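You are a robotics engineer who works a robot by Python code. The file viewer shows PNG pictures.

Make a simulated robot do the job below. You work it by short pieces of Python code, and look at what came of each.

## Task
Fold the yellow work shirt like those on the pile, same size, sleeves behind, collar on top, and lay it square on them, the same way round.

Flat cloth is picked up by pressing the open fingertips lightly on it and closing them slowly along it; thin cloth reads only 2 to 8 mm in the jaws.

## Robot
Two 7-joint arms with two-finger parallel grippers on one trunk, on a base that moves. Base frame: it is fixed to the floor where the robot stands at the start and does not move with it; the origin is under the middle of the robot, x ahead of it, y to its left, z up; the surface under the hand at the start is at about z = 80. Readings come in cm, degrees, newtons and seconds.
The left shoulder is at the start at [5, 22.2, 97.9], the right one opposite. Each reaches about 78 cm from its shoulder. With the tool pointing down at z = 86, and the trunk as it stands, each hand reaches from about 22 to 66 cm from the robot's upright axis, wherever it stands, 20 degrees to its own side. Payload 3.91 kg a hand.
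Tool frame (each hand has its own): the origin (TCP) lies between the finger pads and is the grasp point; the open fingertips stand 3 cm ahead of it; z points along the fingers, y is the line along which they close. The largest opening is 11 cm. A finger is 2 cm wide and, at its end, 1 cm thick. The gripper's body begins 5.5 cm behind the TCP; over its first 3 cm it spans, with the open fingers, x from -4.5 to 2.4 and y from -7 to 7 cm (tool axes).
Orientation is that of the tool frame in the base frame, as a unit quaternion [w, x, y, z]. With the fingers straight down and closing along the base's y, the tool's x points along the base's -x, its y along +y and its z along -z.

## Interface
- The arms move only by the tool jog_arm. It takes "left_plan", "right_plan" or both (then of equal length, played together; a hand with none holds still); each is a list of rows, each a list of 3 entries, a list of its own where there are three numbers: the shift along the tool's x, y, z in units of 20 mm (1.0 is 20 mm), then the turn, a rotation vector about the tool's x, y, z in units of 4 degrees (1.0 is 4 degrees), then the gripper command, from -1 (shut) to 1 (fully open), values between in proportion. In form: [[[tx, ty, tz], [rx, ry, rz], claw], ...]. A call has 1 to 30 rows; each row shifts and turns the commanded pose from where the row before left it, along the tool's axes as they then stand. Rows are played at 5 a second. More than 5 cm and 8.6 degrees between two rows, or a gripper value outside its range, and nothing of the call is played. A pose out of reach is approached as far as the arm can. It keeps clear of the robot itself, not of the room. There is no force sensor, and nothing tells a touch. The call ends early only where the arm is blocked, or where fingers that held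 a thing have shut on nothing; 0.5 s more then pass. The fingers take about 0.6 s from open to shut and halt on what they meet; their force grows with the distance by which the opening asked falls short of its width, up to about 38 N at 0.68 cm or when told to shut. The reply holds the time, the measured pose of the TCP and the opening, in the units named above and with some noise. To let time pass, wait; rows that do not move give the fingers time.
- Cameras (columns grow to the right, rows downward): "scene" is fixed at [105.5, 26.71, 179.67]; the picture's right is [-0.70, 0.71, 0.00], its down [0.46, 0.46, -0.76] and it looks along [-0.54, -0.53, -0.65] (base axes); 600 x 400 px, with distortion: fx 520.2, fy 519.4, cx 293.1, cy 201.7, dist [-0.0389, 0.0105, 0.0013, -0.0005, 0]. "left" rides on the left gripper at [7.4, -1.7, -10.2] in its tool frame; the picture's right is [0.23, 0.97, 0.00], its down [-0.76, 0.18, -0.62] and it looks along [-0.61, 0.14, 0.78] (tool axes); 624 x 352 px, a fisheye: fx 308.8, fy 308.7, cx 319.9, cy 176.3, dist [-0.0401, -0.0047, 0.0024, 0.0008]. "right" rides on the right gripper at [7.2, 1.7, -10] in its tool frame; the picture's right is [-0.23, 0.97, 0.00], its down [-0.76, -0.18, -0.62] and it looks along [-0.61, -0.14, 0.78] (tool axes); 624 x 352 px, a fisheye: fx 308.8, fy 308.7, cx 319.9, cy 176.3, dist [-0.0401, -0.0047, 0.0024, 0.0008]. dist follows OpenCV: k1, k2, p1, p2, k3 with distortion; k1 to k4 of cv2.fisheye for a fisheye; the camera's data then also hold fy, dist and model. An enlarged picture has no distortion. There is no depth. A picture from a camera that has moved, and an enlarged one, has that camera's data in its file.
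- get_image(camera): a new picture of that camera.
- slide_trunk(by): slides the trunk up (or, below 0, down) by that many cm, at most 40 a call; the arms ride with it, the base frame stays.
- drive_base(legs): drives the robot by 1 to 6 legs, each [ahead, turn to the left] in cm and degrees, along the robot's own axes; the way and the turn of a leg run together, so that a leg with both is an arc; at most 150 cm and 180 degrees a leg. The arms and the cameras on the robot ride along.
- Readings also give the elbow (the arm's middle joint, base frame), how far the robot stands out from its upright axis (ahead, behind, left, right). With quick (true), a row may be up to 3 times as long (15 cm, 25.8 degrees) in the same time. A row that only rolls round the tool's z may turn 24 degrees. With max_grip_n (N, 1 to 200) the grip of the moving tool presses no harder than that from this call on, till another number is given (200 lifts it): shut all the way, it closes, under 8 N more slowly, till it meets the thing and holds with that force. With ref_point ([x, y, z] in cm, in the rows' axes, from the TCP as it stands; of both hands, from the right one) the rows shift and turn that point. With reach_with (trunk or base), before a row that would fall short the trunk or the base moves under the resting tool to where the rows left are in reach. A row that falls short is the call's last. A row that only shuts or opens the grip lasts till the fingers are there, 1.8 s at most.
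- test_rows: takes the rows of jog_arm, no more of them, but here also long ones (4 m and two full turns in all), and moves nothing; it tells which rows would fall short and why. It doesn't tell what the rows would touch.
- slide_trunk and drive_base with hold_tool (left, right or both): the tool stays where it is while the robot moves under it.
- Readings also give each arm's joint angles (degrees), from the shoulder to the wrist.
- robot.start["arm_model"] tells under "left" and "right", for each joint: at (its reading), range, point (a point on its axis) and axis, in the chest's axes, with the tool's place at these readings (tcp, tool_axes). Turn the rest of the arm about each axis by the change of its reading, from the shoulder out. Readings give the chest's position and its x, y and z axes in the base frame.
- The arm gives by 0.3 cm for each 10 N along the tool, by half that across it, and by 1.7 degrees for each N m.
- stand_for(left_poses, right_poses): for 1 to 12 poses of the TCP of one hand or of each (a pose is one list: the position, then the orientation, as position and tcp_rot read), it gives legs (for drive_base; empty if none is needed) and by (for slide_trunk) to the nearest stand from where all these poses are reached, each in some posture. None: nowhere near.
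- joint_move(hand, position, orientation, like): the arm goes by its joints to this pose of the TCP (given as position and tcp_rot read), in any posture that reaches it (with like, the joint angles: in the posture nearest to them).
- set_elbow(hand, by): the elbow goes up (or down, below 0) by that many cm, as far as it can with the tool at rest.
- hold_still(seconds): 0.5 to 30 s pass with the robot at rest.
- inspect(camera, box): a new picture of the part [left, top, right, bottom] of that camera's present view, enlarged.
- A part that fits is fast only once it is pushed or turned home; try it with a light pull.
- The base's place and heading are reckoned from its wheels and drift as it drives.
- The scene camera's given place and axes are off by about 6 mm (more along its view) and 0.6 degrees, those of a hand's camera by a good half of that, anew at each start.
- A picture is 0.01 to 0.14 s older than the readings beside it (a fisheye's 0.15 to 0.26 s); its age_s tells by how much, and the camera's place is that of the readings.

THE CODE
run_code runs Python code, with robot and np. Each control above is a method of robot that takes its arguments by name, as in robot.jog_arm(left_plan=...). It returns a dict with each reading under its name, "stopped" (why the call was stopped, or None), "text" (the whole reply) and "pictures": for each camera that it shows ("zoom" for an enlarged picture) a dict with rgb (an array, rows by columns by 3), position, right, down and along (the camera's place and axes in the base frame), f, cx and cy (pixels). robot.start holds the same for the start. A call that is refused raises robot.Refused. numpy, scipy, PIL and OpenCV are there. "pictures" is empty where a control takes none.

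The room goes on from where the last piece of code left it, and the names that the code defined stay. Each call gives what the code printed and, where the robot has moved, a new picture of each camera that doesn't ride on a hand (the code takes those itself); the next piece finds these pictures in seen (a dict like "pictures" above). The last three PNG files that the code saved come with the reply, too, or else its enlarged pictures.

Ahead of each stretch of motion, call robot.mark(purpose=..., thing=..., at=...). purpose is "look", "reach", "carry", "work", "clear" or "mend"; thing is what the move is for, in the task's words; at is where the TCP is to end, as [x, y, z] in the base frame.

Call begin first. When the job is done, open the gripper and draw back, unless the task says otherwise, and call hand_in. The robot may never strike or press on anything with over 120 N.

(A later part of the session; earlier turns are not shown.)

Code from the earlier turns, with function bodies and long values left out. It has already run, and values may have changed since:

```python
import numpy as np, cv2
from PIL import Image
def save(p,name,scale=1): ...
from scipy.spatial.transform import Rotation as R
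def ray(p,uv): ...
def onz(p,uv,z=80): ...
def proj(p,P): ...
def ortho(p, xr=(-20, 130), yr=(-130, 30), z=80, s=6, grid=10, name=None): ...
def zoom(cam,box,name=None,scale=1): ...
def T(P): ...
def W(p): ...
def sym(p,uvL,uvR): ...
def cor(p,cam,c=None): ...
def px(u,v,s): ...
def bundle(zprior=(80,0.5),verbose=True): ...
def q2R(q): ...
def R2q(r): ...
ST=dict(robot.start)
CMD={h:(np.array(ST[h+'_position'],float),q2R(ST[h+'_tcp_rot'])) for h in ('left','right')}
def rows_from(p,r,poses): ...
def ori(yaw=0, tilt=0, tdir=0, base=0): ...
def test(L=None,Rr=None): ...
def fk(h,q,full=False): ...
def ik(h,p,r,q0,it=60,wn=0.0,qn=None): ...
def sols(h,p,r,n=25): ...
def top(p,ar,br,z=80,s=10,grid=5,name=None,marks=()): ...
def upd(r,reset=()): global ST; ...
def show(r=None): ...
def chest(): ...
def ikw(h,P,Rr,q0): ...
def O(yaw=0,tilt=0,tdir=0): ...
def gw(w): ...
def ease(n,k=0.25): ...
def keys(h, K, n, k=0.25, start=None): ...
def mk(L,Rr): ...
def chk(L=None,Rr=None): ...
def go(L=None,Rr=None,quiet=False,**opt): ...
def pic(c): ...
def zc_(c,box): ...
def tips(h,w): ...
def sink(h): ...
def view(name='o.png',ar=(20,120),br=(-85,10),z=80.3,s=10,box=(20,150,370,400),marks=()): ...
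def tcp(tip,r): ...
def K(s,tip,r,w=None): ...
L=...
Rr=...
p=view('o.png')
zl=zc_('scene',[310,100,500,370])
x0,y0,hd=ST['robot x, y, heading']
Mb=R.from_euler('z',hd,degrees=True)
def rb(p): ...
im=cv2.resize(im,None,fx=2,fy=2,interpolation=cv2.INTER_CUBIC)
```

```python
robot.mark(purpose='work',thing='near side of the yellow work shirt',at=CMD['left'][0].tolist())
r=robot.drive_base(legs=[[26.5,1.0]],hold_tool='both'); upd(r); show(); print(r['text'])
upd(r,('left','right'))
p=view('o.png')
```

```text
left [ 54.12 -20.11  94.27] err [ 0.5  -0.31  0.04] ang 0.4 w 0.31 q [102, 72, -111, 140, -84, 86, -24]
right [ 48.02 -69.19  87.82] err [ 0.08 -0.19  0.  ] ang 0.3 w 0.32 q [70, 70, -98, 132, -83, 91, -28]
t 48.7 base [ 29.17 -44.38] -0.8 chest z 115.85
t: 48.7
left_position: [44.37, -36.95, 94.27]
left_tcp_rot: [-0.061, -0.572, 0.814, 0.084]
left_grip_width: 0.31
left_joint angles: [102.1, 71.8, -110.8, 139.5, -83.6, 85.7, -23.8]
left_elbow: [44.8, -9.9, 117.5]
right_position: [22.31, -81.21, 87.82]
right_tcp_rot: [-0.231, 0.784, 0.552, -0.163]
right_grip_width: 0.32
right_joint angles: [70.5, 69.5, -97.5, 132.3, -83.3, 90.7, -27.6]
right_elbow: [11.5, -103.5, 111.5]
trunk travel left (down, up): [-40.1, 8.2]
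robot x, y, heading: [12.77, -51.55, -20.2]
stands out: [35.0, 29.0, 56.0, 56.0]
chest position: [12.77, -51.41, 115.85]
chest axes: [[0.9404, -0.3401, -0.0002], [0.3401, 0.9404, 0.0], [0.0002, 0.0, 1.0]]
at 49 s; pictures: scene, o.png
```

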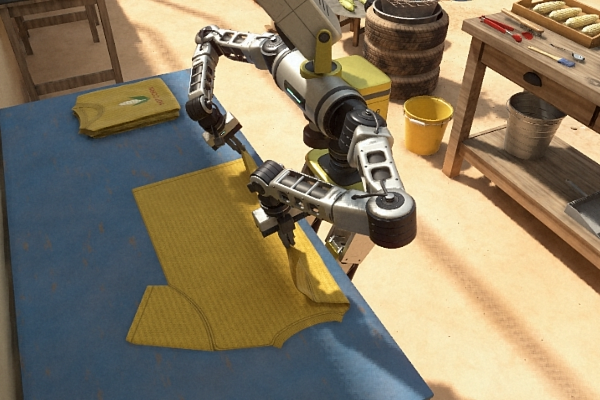

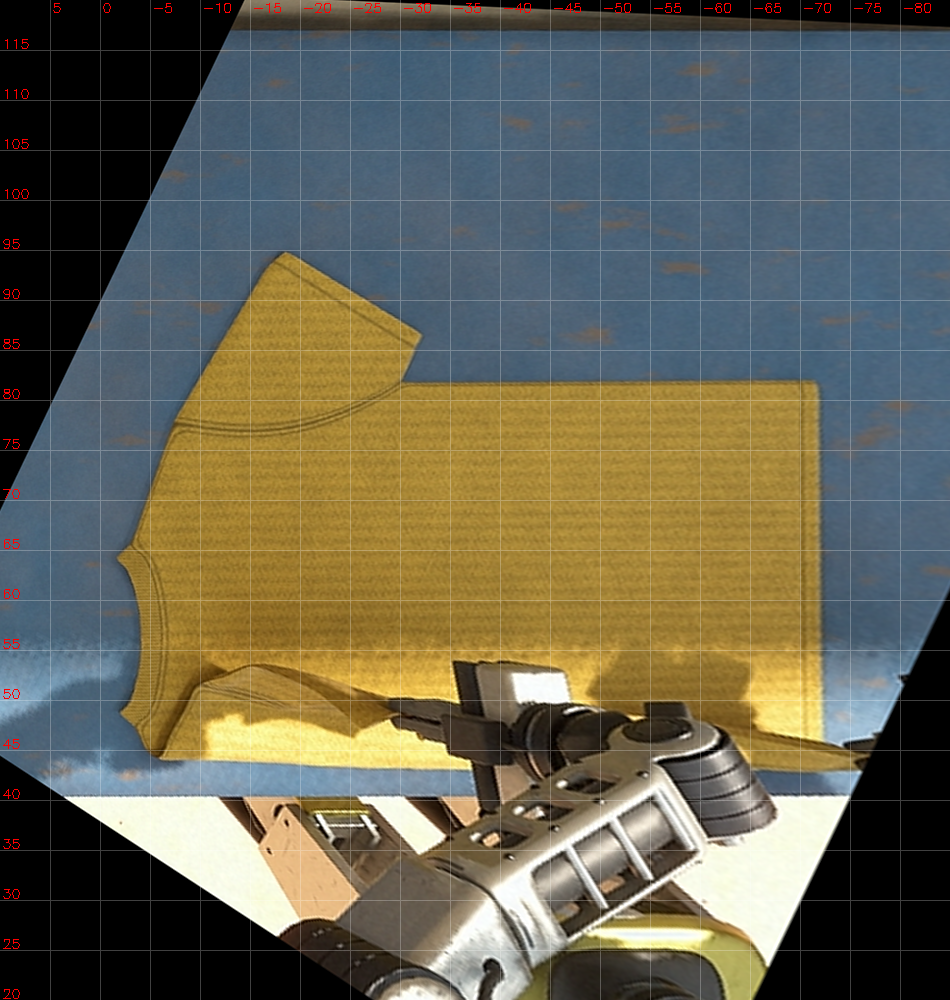

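```python
robot.mark(purpose='work',thing='near side of the yellow work shirt',at=W([59.6,-19.8,84]).tolist())
tl=36
L=keys('left',[K(0.5,(56.6,-19.8,86.8),O(90,25,180)),K(1,(57.8,-19.8,81.9),O(90,tl,180))],10)
Rr=keys('right',[K(0.5,(47.0,-69,83.6),O(-90,35,180)),K(1,(47.3,-69,81.9),O(-90,tl,180))],10)
if chk(L,Rr): go(L,Rr)
view('o.png')
robot.mark(purpose='clear',thing='near side of the yellow work shirt',at=W([59,-19.8,86]).tolist())
up=np.array([-np.cos(np.radians(tl)),0,np.sin(np.radians(tl))])
L=keys('left',[(1,T(CMD['left'][0])+up*2.3,None,5)],4,k=0); Rr=keys('right',[(1,T(CMD['right'][0])+up*2.3,None,5)],4,k=0)
go(L,Rr)
save(zc_('scene',[235,215,365,335]),'z1.png',2); save(zc_('scene',[205,130,295,220]),'z2.png',2)
```

```text
{'left_plan': (np.float64(1.5), np.float64(3.2)), 'right_plan': (np.float64(0.5), np.float64(0.5))}
every row is in reach
left [ 59.51 -19.75  84.31] err [-0.05  0.05 -0.02] ang 0.2 w 0.31 q [85, 51, -114, 102, -72, 86, -43]
right [ 49.05 -68.99  84.33] err [-0.01  0.01  0.  ] ang 0.4 w 0.32 q [67, 64, -99, 124, -85, 89, -31]
t 51.3 base [ 29.18 -44.38] -0.8 chest z 115.85
left [ 57.73 -19.81  85.66] err [ 0.03 -0.01 -0.02] ang 0.2 w 4.99 q [87, 54, -116, 108, -72, 86, -41]
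right [ 47.18 -69.03  85.73] err [-0.03 -0.03  0.05] ang 0.4 w 4.99 q [67, 68, -99, 130, -85, 89, -29]
t 52.6 base [ 29.18 -44.38] -0.8 chest z 115.87
at 53 s; pictures: scene, o.png, z1.png, z2.png
```

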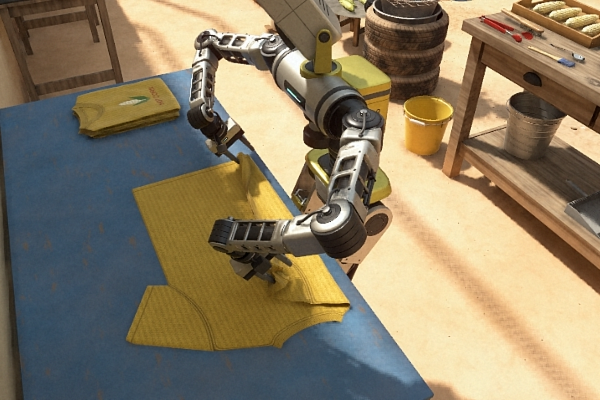

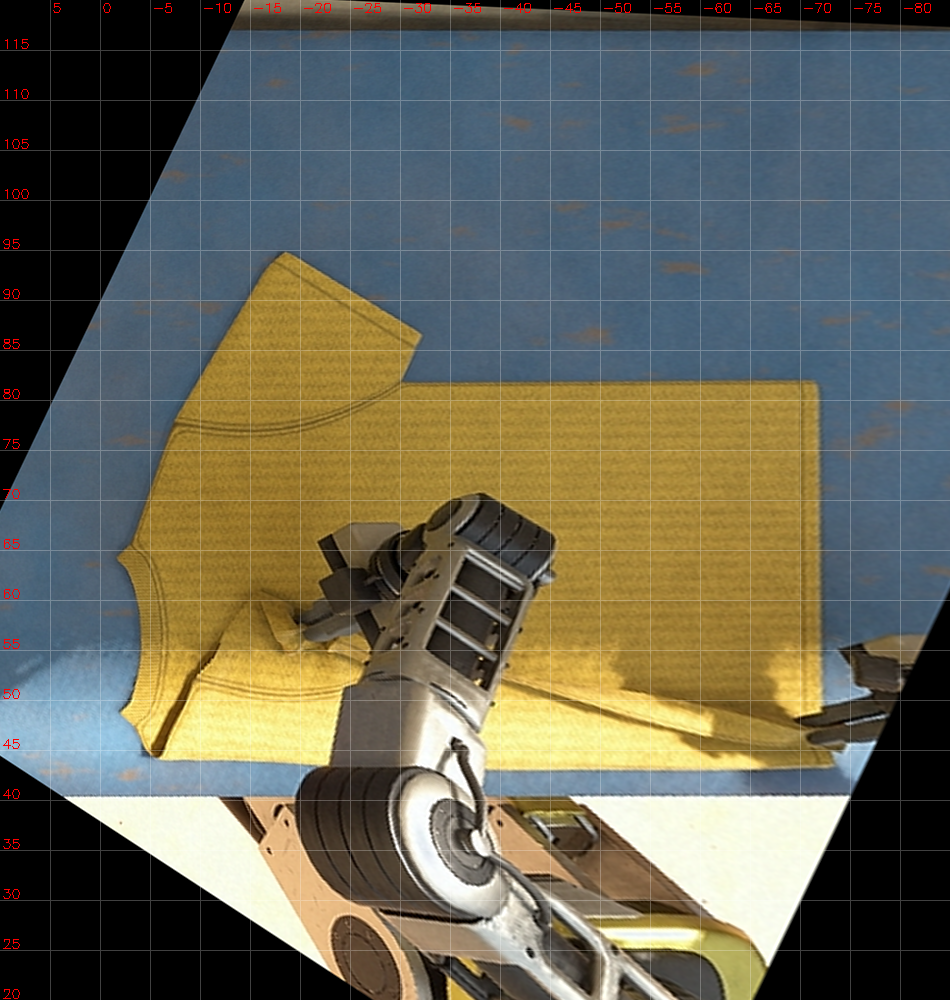

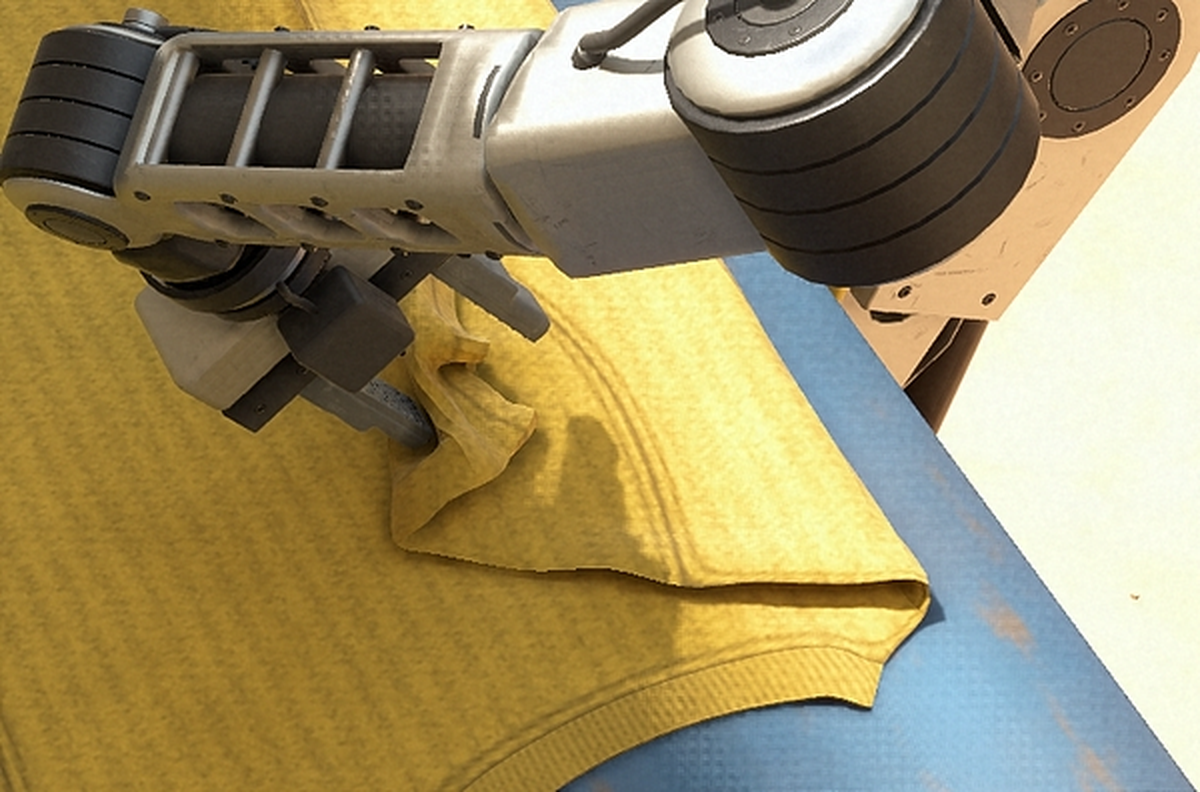

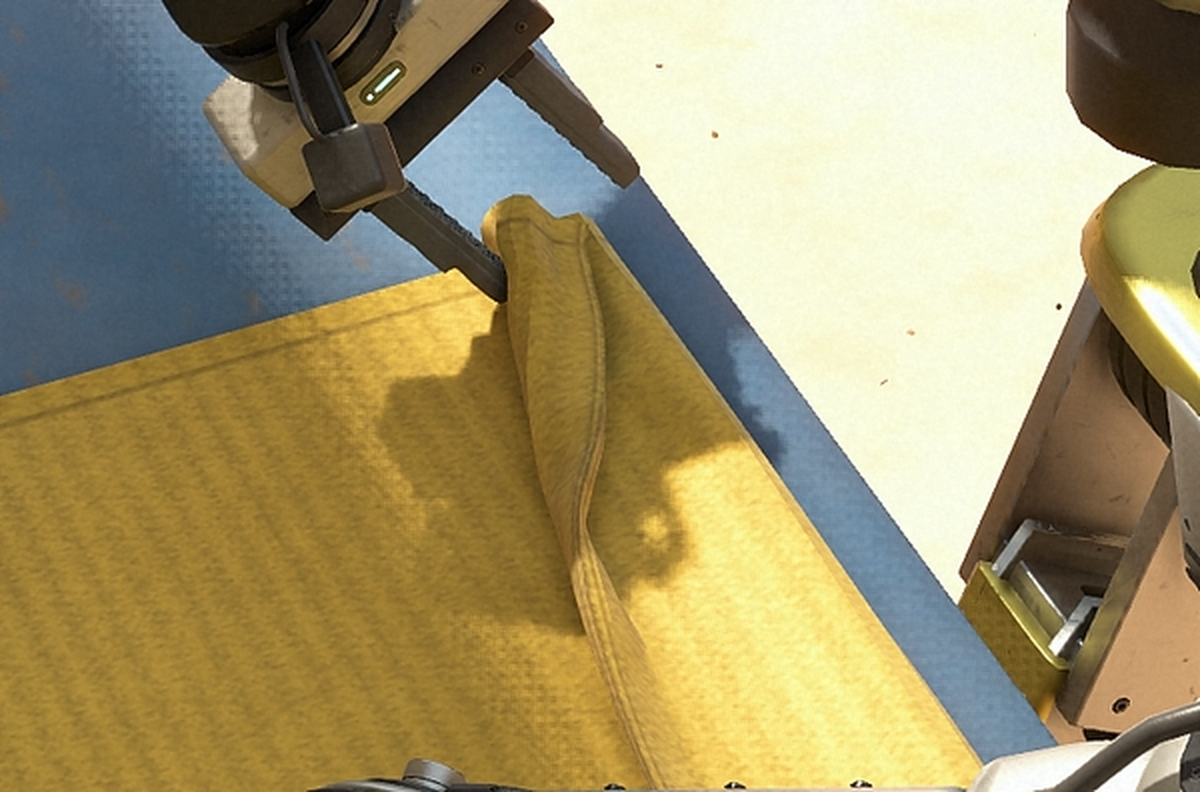

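```python
def KF(s,tip,r,w,d):
    # place the inner tip edge of the finger that lies toward table direction d
    y=r.apply([0,1,0]); sg=np.sign(y@W(np.array(d,float)))
    return (s,T(W(np.array(tip,float))-sg*y*w/2-3*r.apply([0,0,1])),r,w)
save(pic('left'),'l0.png',2); save(pic('right'),'r0.png',2)
robot.mark(purpose='work',thing='curled edge of the near flap',at=W([68,-19.5,85]).tolist())
rear=(-1,0,0)
L=keys('left',[KF(0.5,(52.8,-19.5,83.2),O(90,12,180),7,rear),KF(1,(52.5,-19.3,81.5),O(90,8,0),9,rear)],8)
Rr=keys('right',[KF(0.5,(42.6,-69,83.2),O(-90,15,180),7,rear),KF(1,(42.6,-69,81.9),O(-90,3,0),9,rear)],8)
if chk(L,Rr): go(L,Rr)
save(pic('left'),'l.png',2); save(pic('right'),'r.png',2); save(zc_('scene',[205,130,295,220]),'z2.png',2)
```

```text
{'left_plan': (np.float64(0.3), np.float64(7.3)), 'right_plan': (np.float64(0.2), np.float64(6.4))}
right hand would fall short: row 5, 6, 7 (row 5: joint 4 at its end (1 is at the shoulder); short by 0.2 cm and 6.0 degrees; the last pose is in reach with the trunk moved by -30.0 cm; with reach_with the robot looks for a place from which the rows are in reach)
at 53 s; pictures: scene, l.png, r.png, z2.png
```

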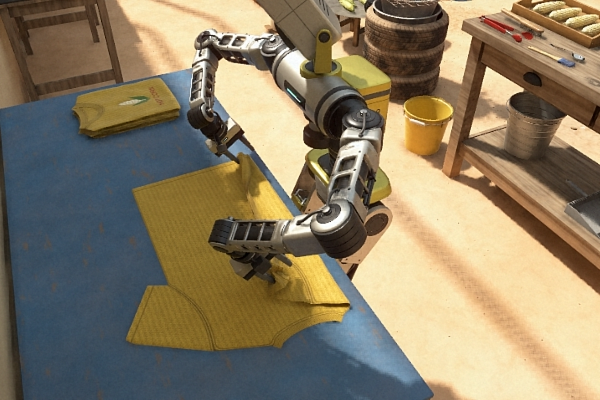

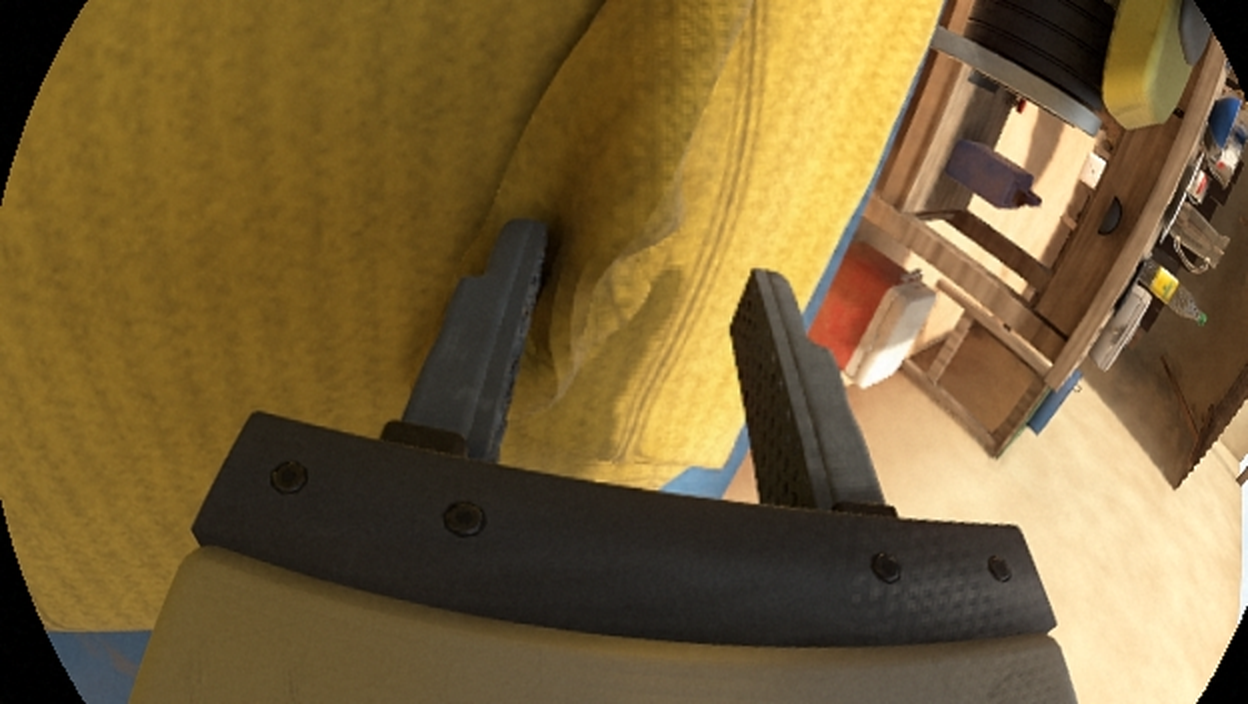

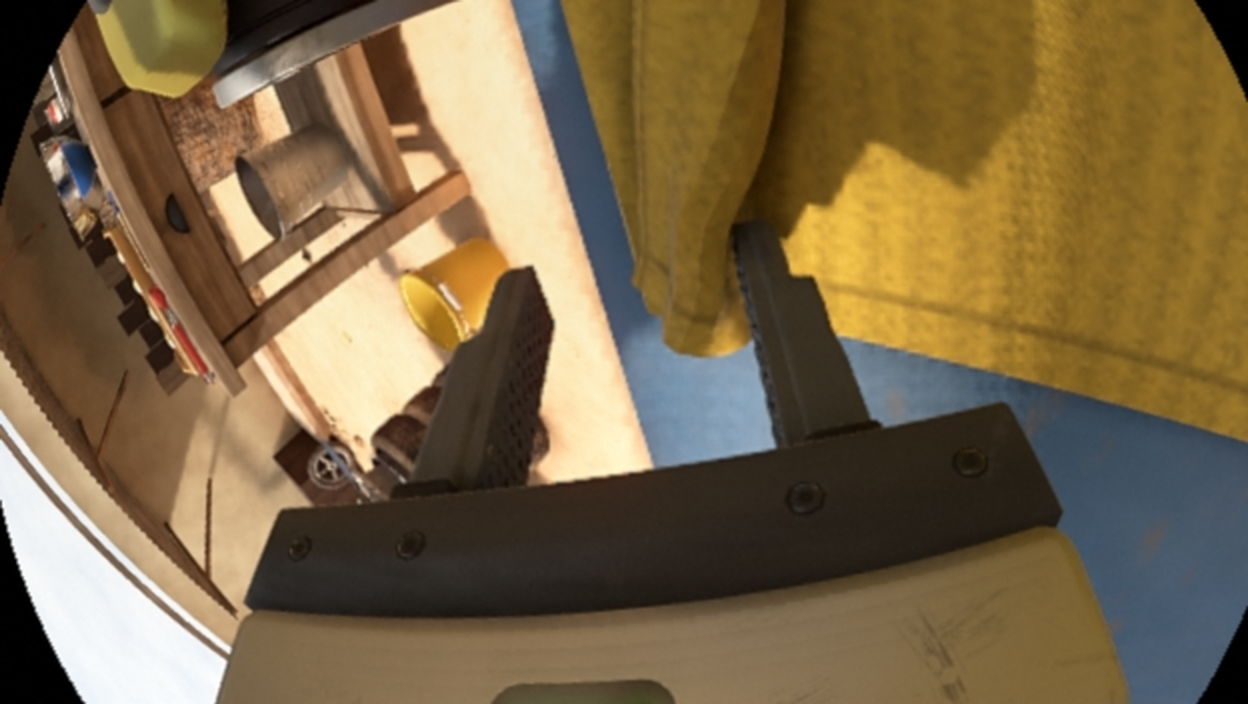

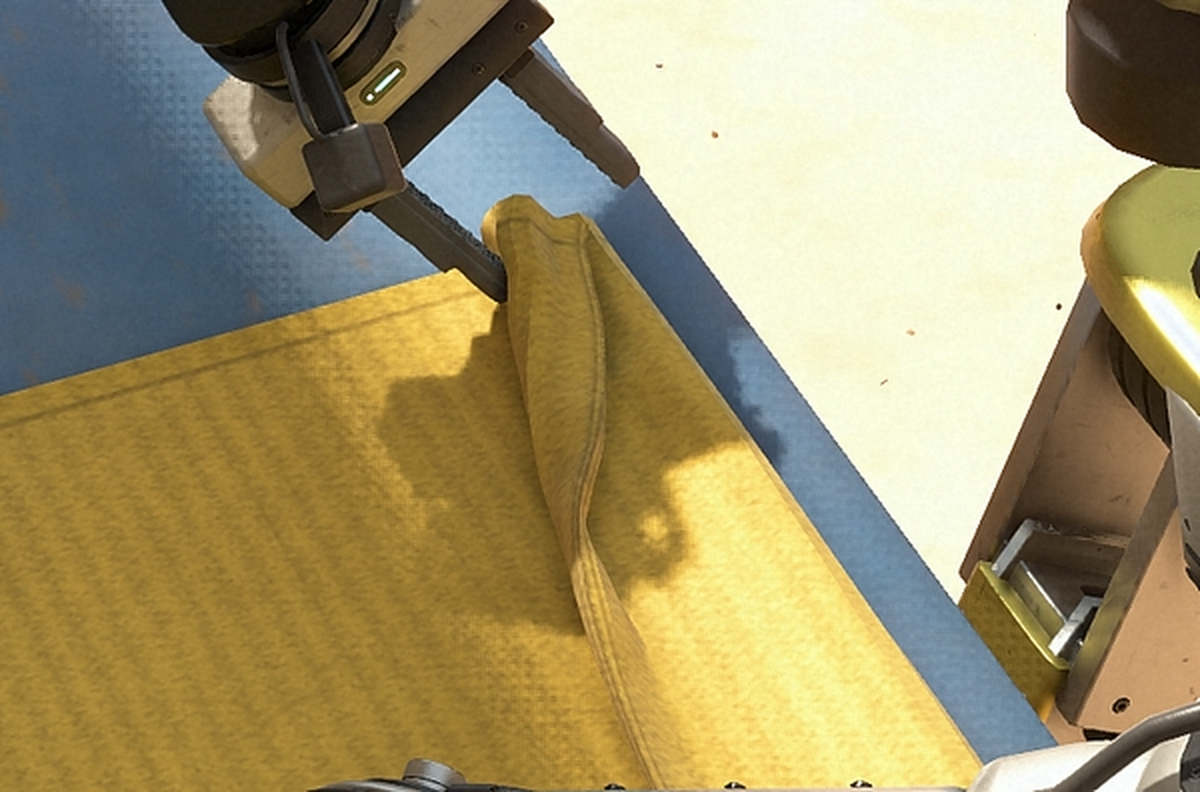

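```python
L=keys('left',[KF(0.5,(53.0,-19.5,83.2),O(90,12,180),7,rear),KF(1,(53.0,-19.3,81.6),O(90,4,0),9,rear)],7)
Rr=keys('right',[KF(0.5,(43.6,-69,83.7),O(-90,26,180),5.5,rear),KF(1,(44.6,-69,82.8),O(-90,15,180),6,rear)],7)
if chk(L,Rr): go(L,Rr)
save(pic('left'),'l.png',2); save(pic('right'),'r.png',2); save(zc_('scene',[205,130,295,220]),'z2.png',2)
```

```text
{'left_plan': (np.float64(0.3), np.float64(8.4)), 'right_plan': (np.float64(0.4), np.float64(3.8))}
every row is in reach
left [ 57.26 -19.37  84.95] err [-0.01 -0.07  0.04] ang 0.2 w 8.98 q [87, 72, -118, 138, -119, 69, -18]
right [ 48.28 -69.    84.94] err [ 0.01 -0.    0.02] ang 0.2 w 6.08 q [65, 74, -99, 141, -106, 81, -22]
t 54.7 base [ 29.18 -44.38] -0.8 chest z 115.87
at 55 s; pictures: scene, l.png, r.png, z2.png
```

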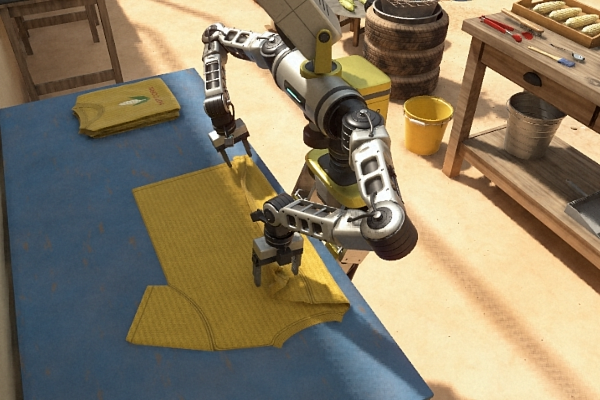

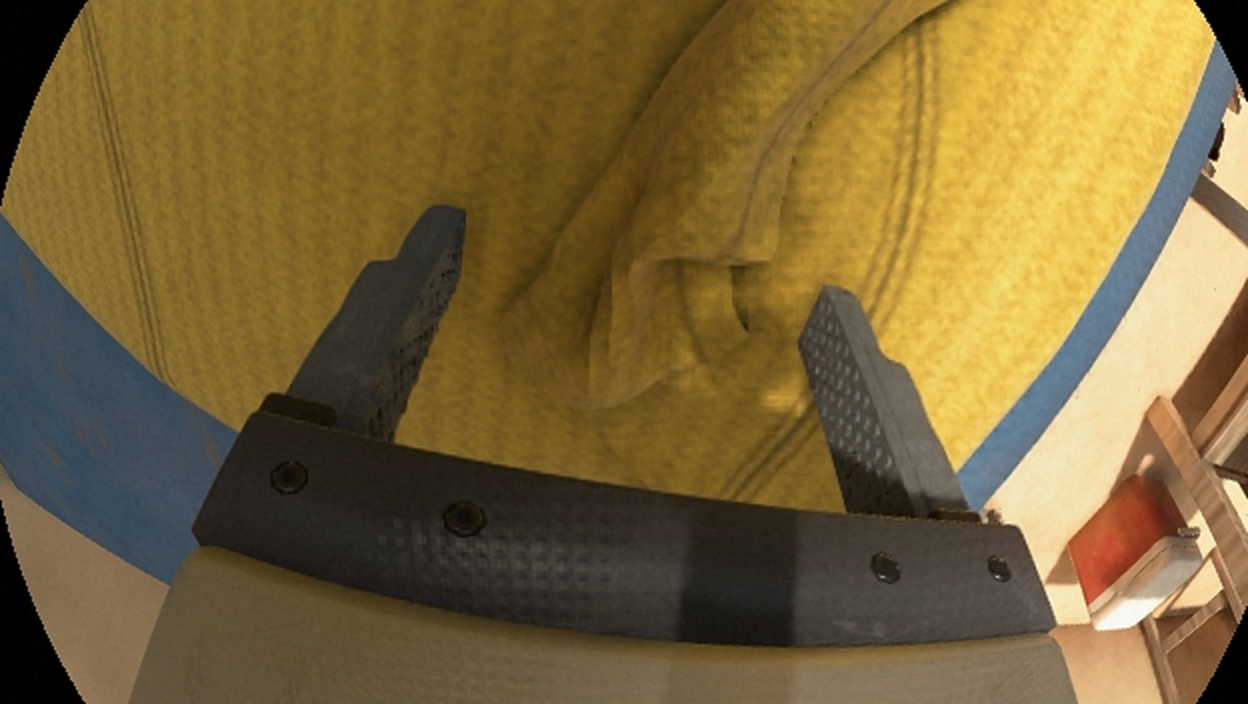

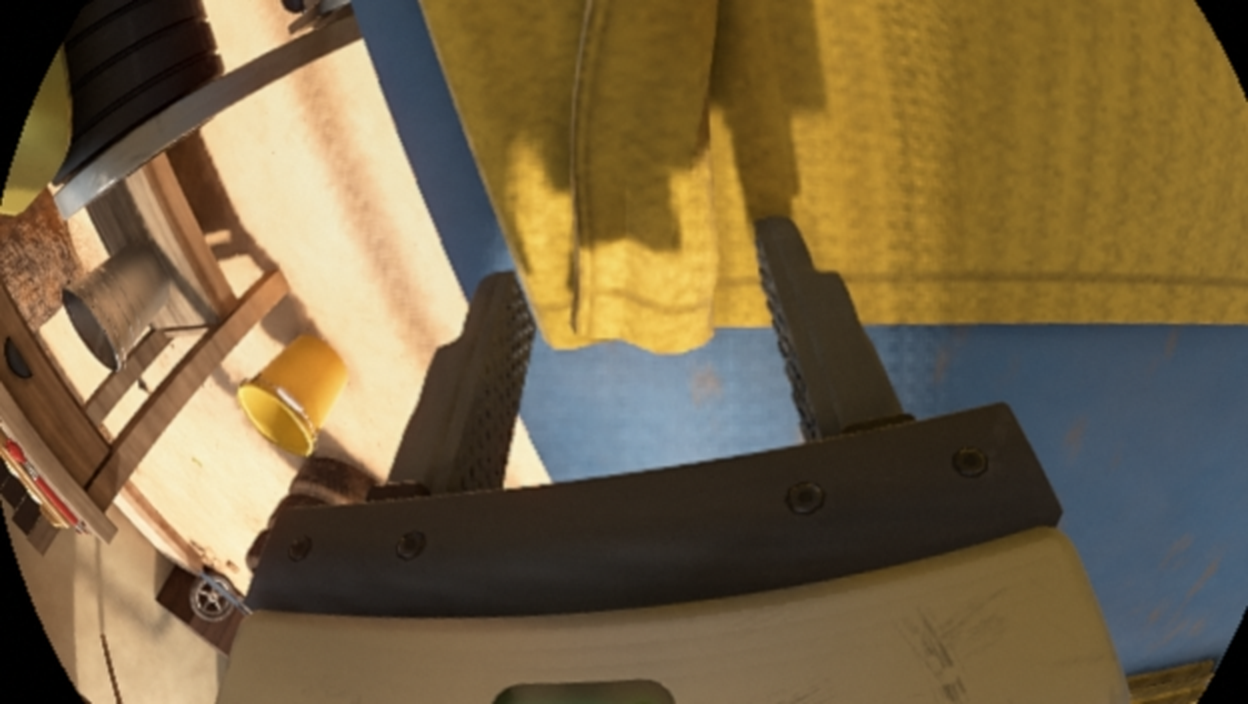

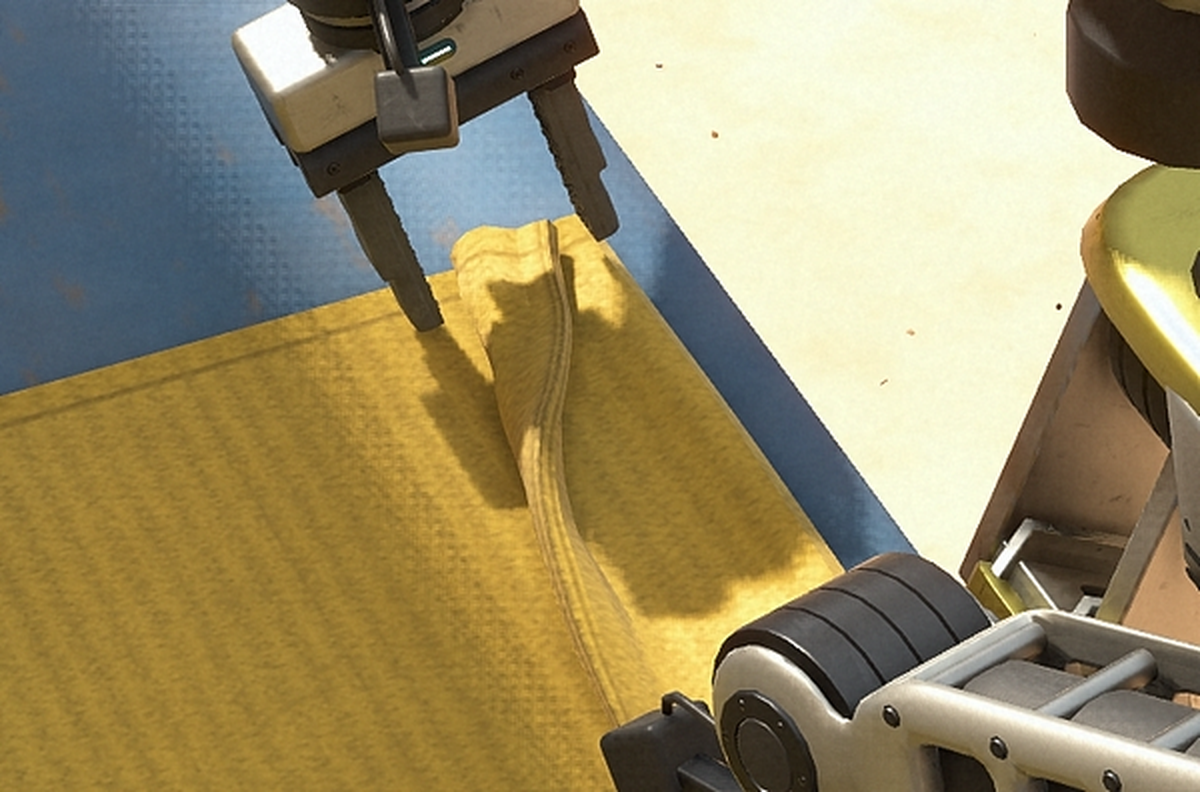

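```python
L=keys('left',[KF(0.25,(54.2,-19.3,81.3),O(90,5,0),9,rear),KF(0.65,(62,-19.3,81.2),O(90,8,0),9,rear),KF(1,(69,-19.3,81.2),O(90,8,0),9,rear)],16,k=0.1)
Rr=keys('right',[KF(0.25,(45.0,-69.6,81.5),O(-90,5,180),11,rear),KF(0.6,(49.5,-69.3,81.2),O(-90,2,0),11,rear),KF(1,(55.5,-69,81.0),O(-90,6,0),9,rear)],16,k=0.1)
if chk(L,Rr): go(L,Rr)
save(pic('left'),'l.png',2); save(pic('right'),'r.png',2); view('o.png')
```

```text
{'left_plan': (np.float64(1.5), np.float64(0.5)), 'right_plan': (np.float64(0.8), np.float64(2.7))}
every row is in reach
left [ 73.06 -19.37  84.82] err [ 0.02 -0.07  0.02] ang 0.1 w 8.98 q [90, 54, -114, 106, -104, 63, -33]
right [ 59.62 -69.02  84.45] err [-0.04 -0.02 -0.  ] ang 0.1 w 9.16 q [68, 69, -97, 133, -120, 74, -22]
t 58.4 base [ 29.18 -44.38] -0.8 chest z 115.85
at 59 s; pictures: scene, l.png, r.png, o.png
```

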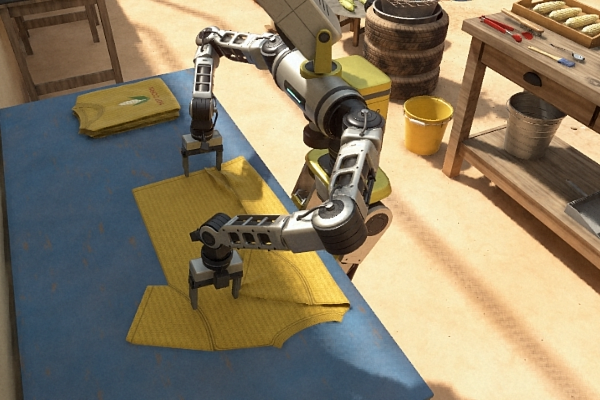

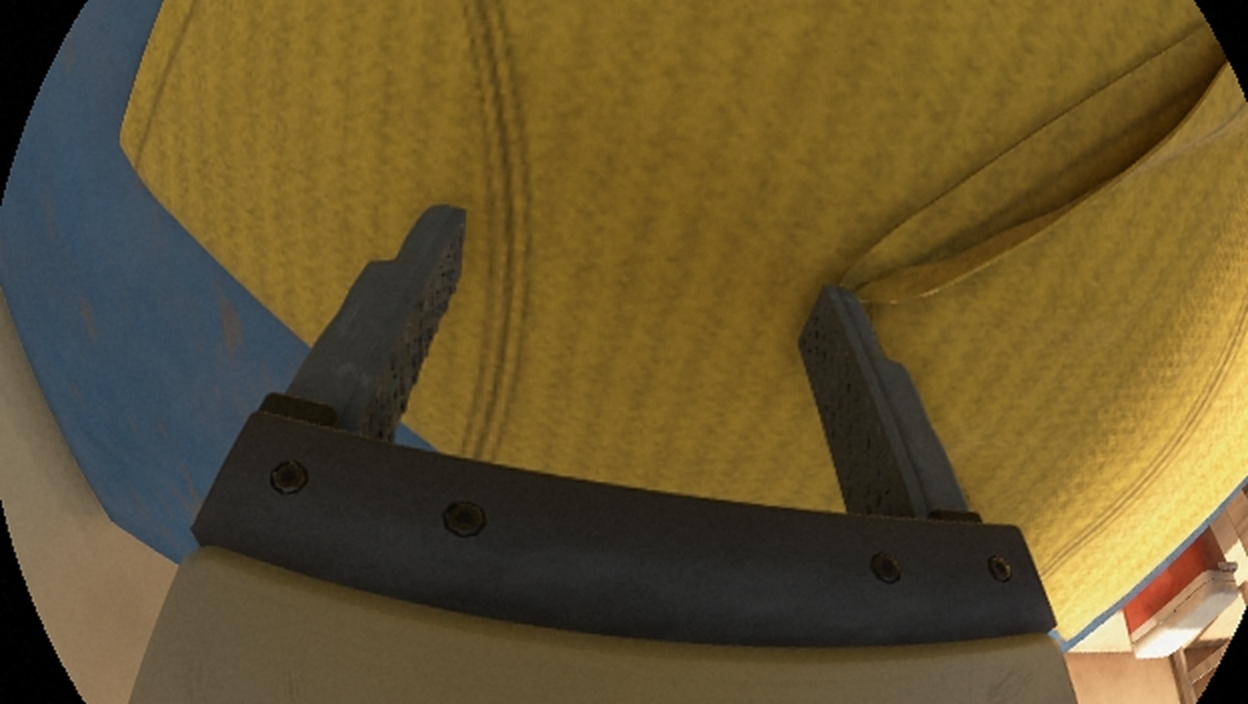

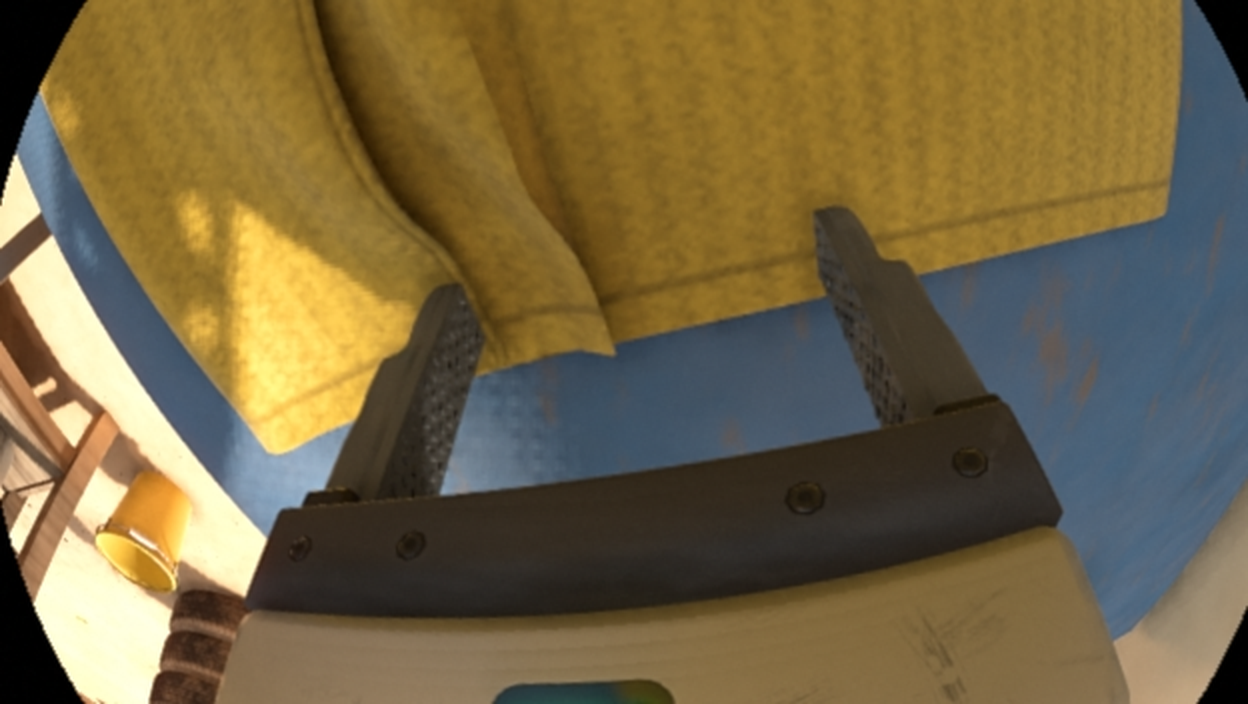

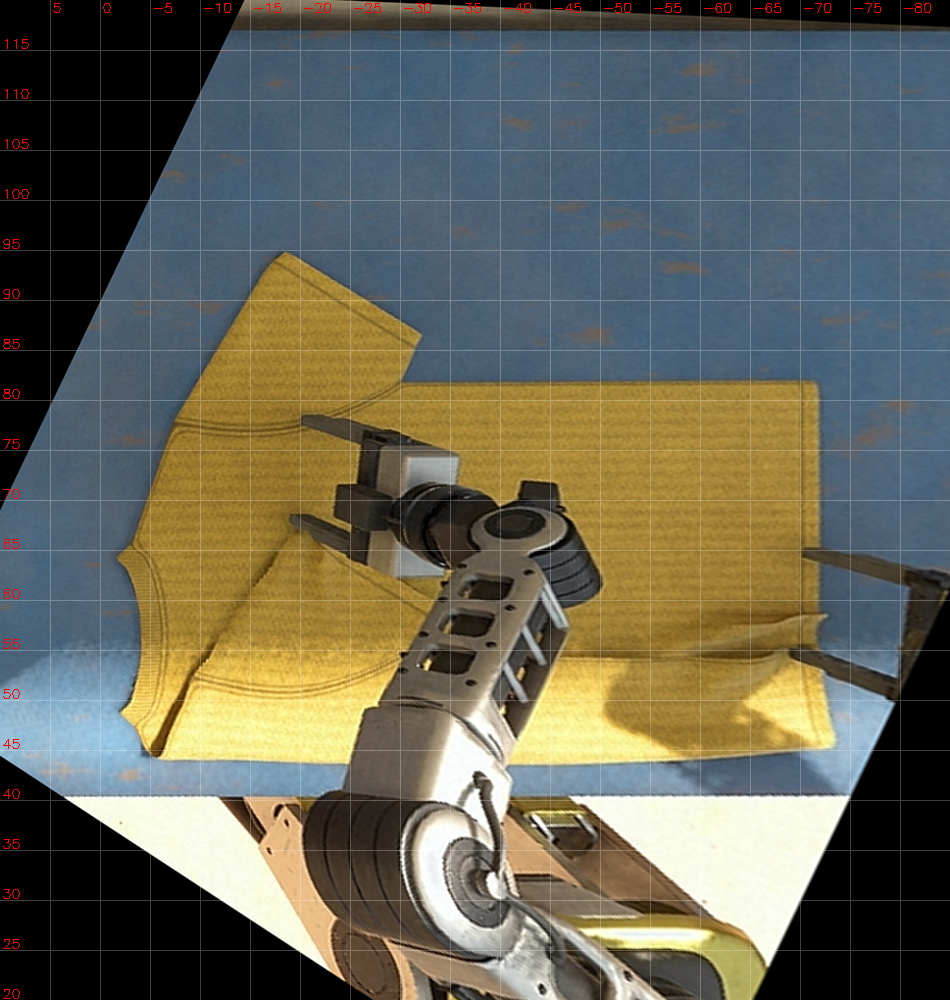

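```python
robot.mark(purpose='mend',thing='ridge at the hem of the yellow work shirt',at=W([57.5,-69,84.2]).tolist())
Rr=keys('right',[KF(0.3,(55.3,-69,80.7),O(-90,6,0),9,rear),KF(1,(53.3,-69,80.7),O(-90,6,0),9,rear)],7,k=0.1)
L=keys('left',[(0.4,(76,-19.3,87.5),None,8),(1,(84,-19.5,87.5),O(90,4,0),6)],7)
if chk(L,Rr): go(L,Rr)
save(pic('right'),'r.png',2); view('o.png')
```

```text
{'left_plan': (np.float64(2.5), np.float64(1.2)), 'right_plan': (np.float64(0.6), np.float64(0.0))}
every row is in reach
left [ 84.   -19.55  87.48] err [ 0.   -0.05 -0.02] ang 0.1 w 5.98 q [89, 38, -107, 73, -88, 70, -54]
right [ 57.45 -69.02  84.16] err [-0.02 -0.02  0.01] ang 0.2 w 9.16 q [66, 72, -98, 137, -123, 74, -19]
t 60.7 base [ 29.18 -44.38] -0.8 chest z 115.85
at 61 s; pictures: scene, r.png, o.png
```

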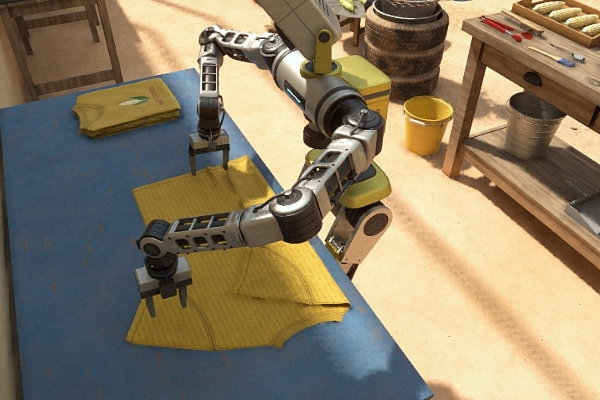

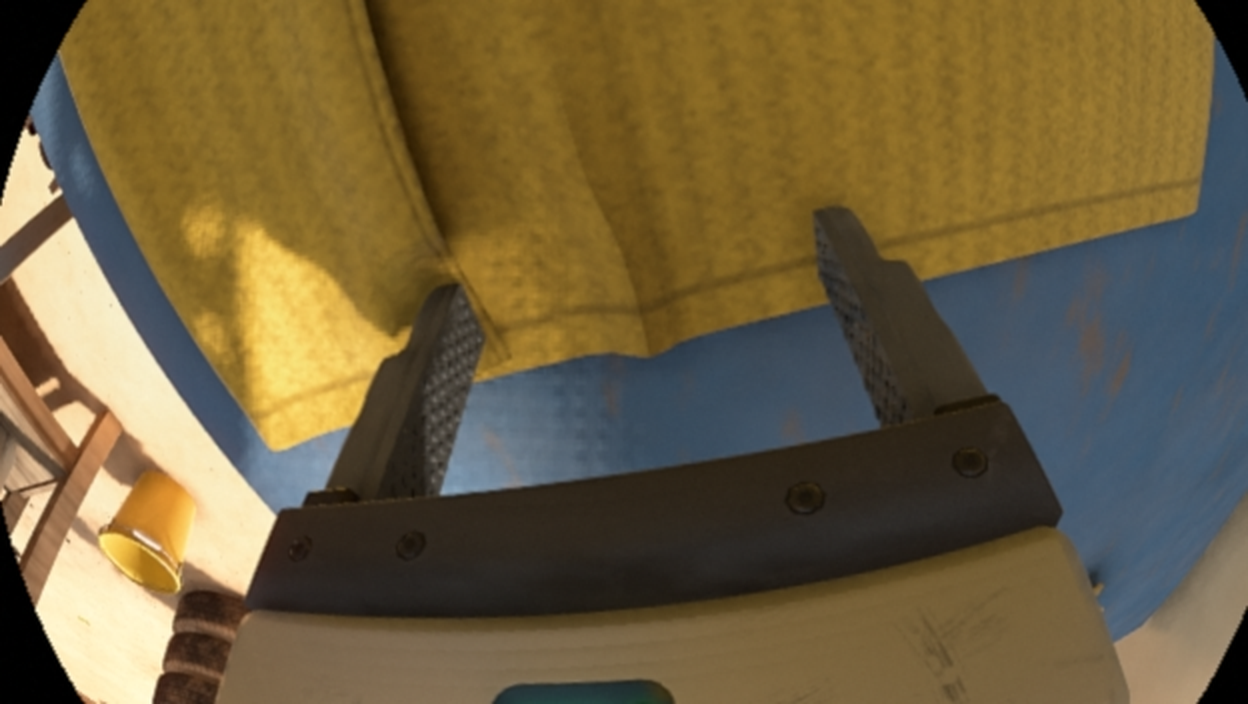

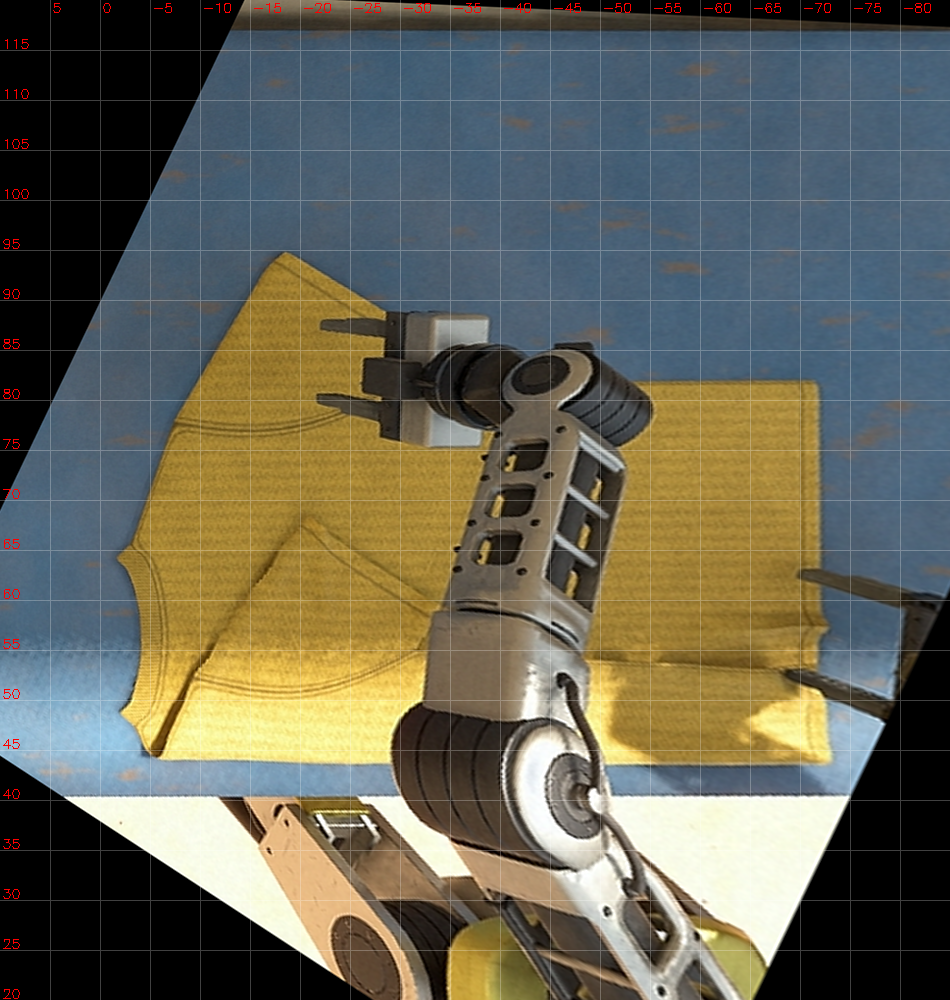

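```python
robot.mark(purpose='reach',thing='far sleeve and hem corner of the yellow work shirt',at=W([90.3,-19.2,83]).tolist())
L=keys('left',[(0.7,(90.0,-19.2,86),O(90,2,0),4),(0.88,(90.3,-19.2,83.9),O(90,1.5,0),4),(1,(90.3,-19.2,83.03),O(90,1.5,0),4)],16)
Rr=keys('right',[(0.18,(58.5,-69,87),None,8),(0.7,(78,-69.2,86.8),O(-90),4),(0.88,(79.2,-69.2,83.9),None,4),(1,(79.2,-69.2,83.03),None,4)],16)
if chk(L,Rr): go(L,Rr)
save(pic('left'),'l.png',2); save(pic('right'),'r.png',2); view('o.png')
```

```text
{'left_plan': (np.float64(1.0), np.float64(0.2)), 'right_plan': (np.float64(3.9), np.float64(0.9))}
every row is in reach
left [ 90.33 -19.26  83.31] err [ 0.03 -0.06  0.28] ang 0.2 w 4.01 q [80, 19, -103, 32, -82, 72, -76]
right [ 79.2  -69.21  83.23] err [-0.   -0.01  0.2 ] ang 0.2 w 3.98 q [73, 42, -90, 80, -100, 76, -51]
t 64.1 base [ 29.18 -44.38] -0.8 chest z 115.92
at 64 s; pictures: scene, l.png, r.png, o.png
```

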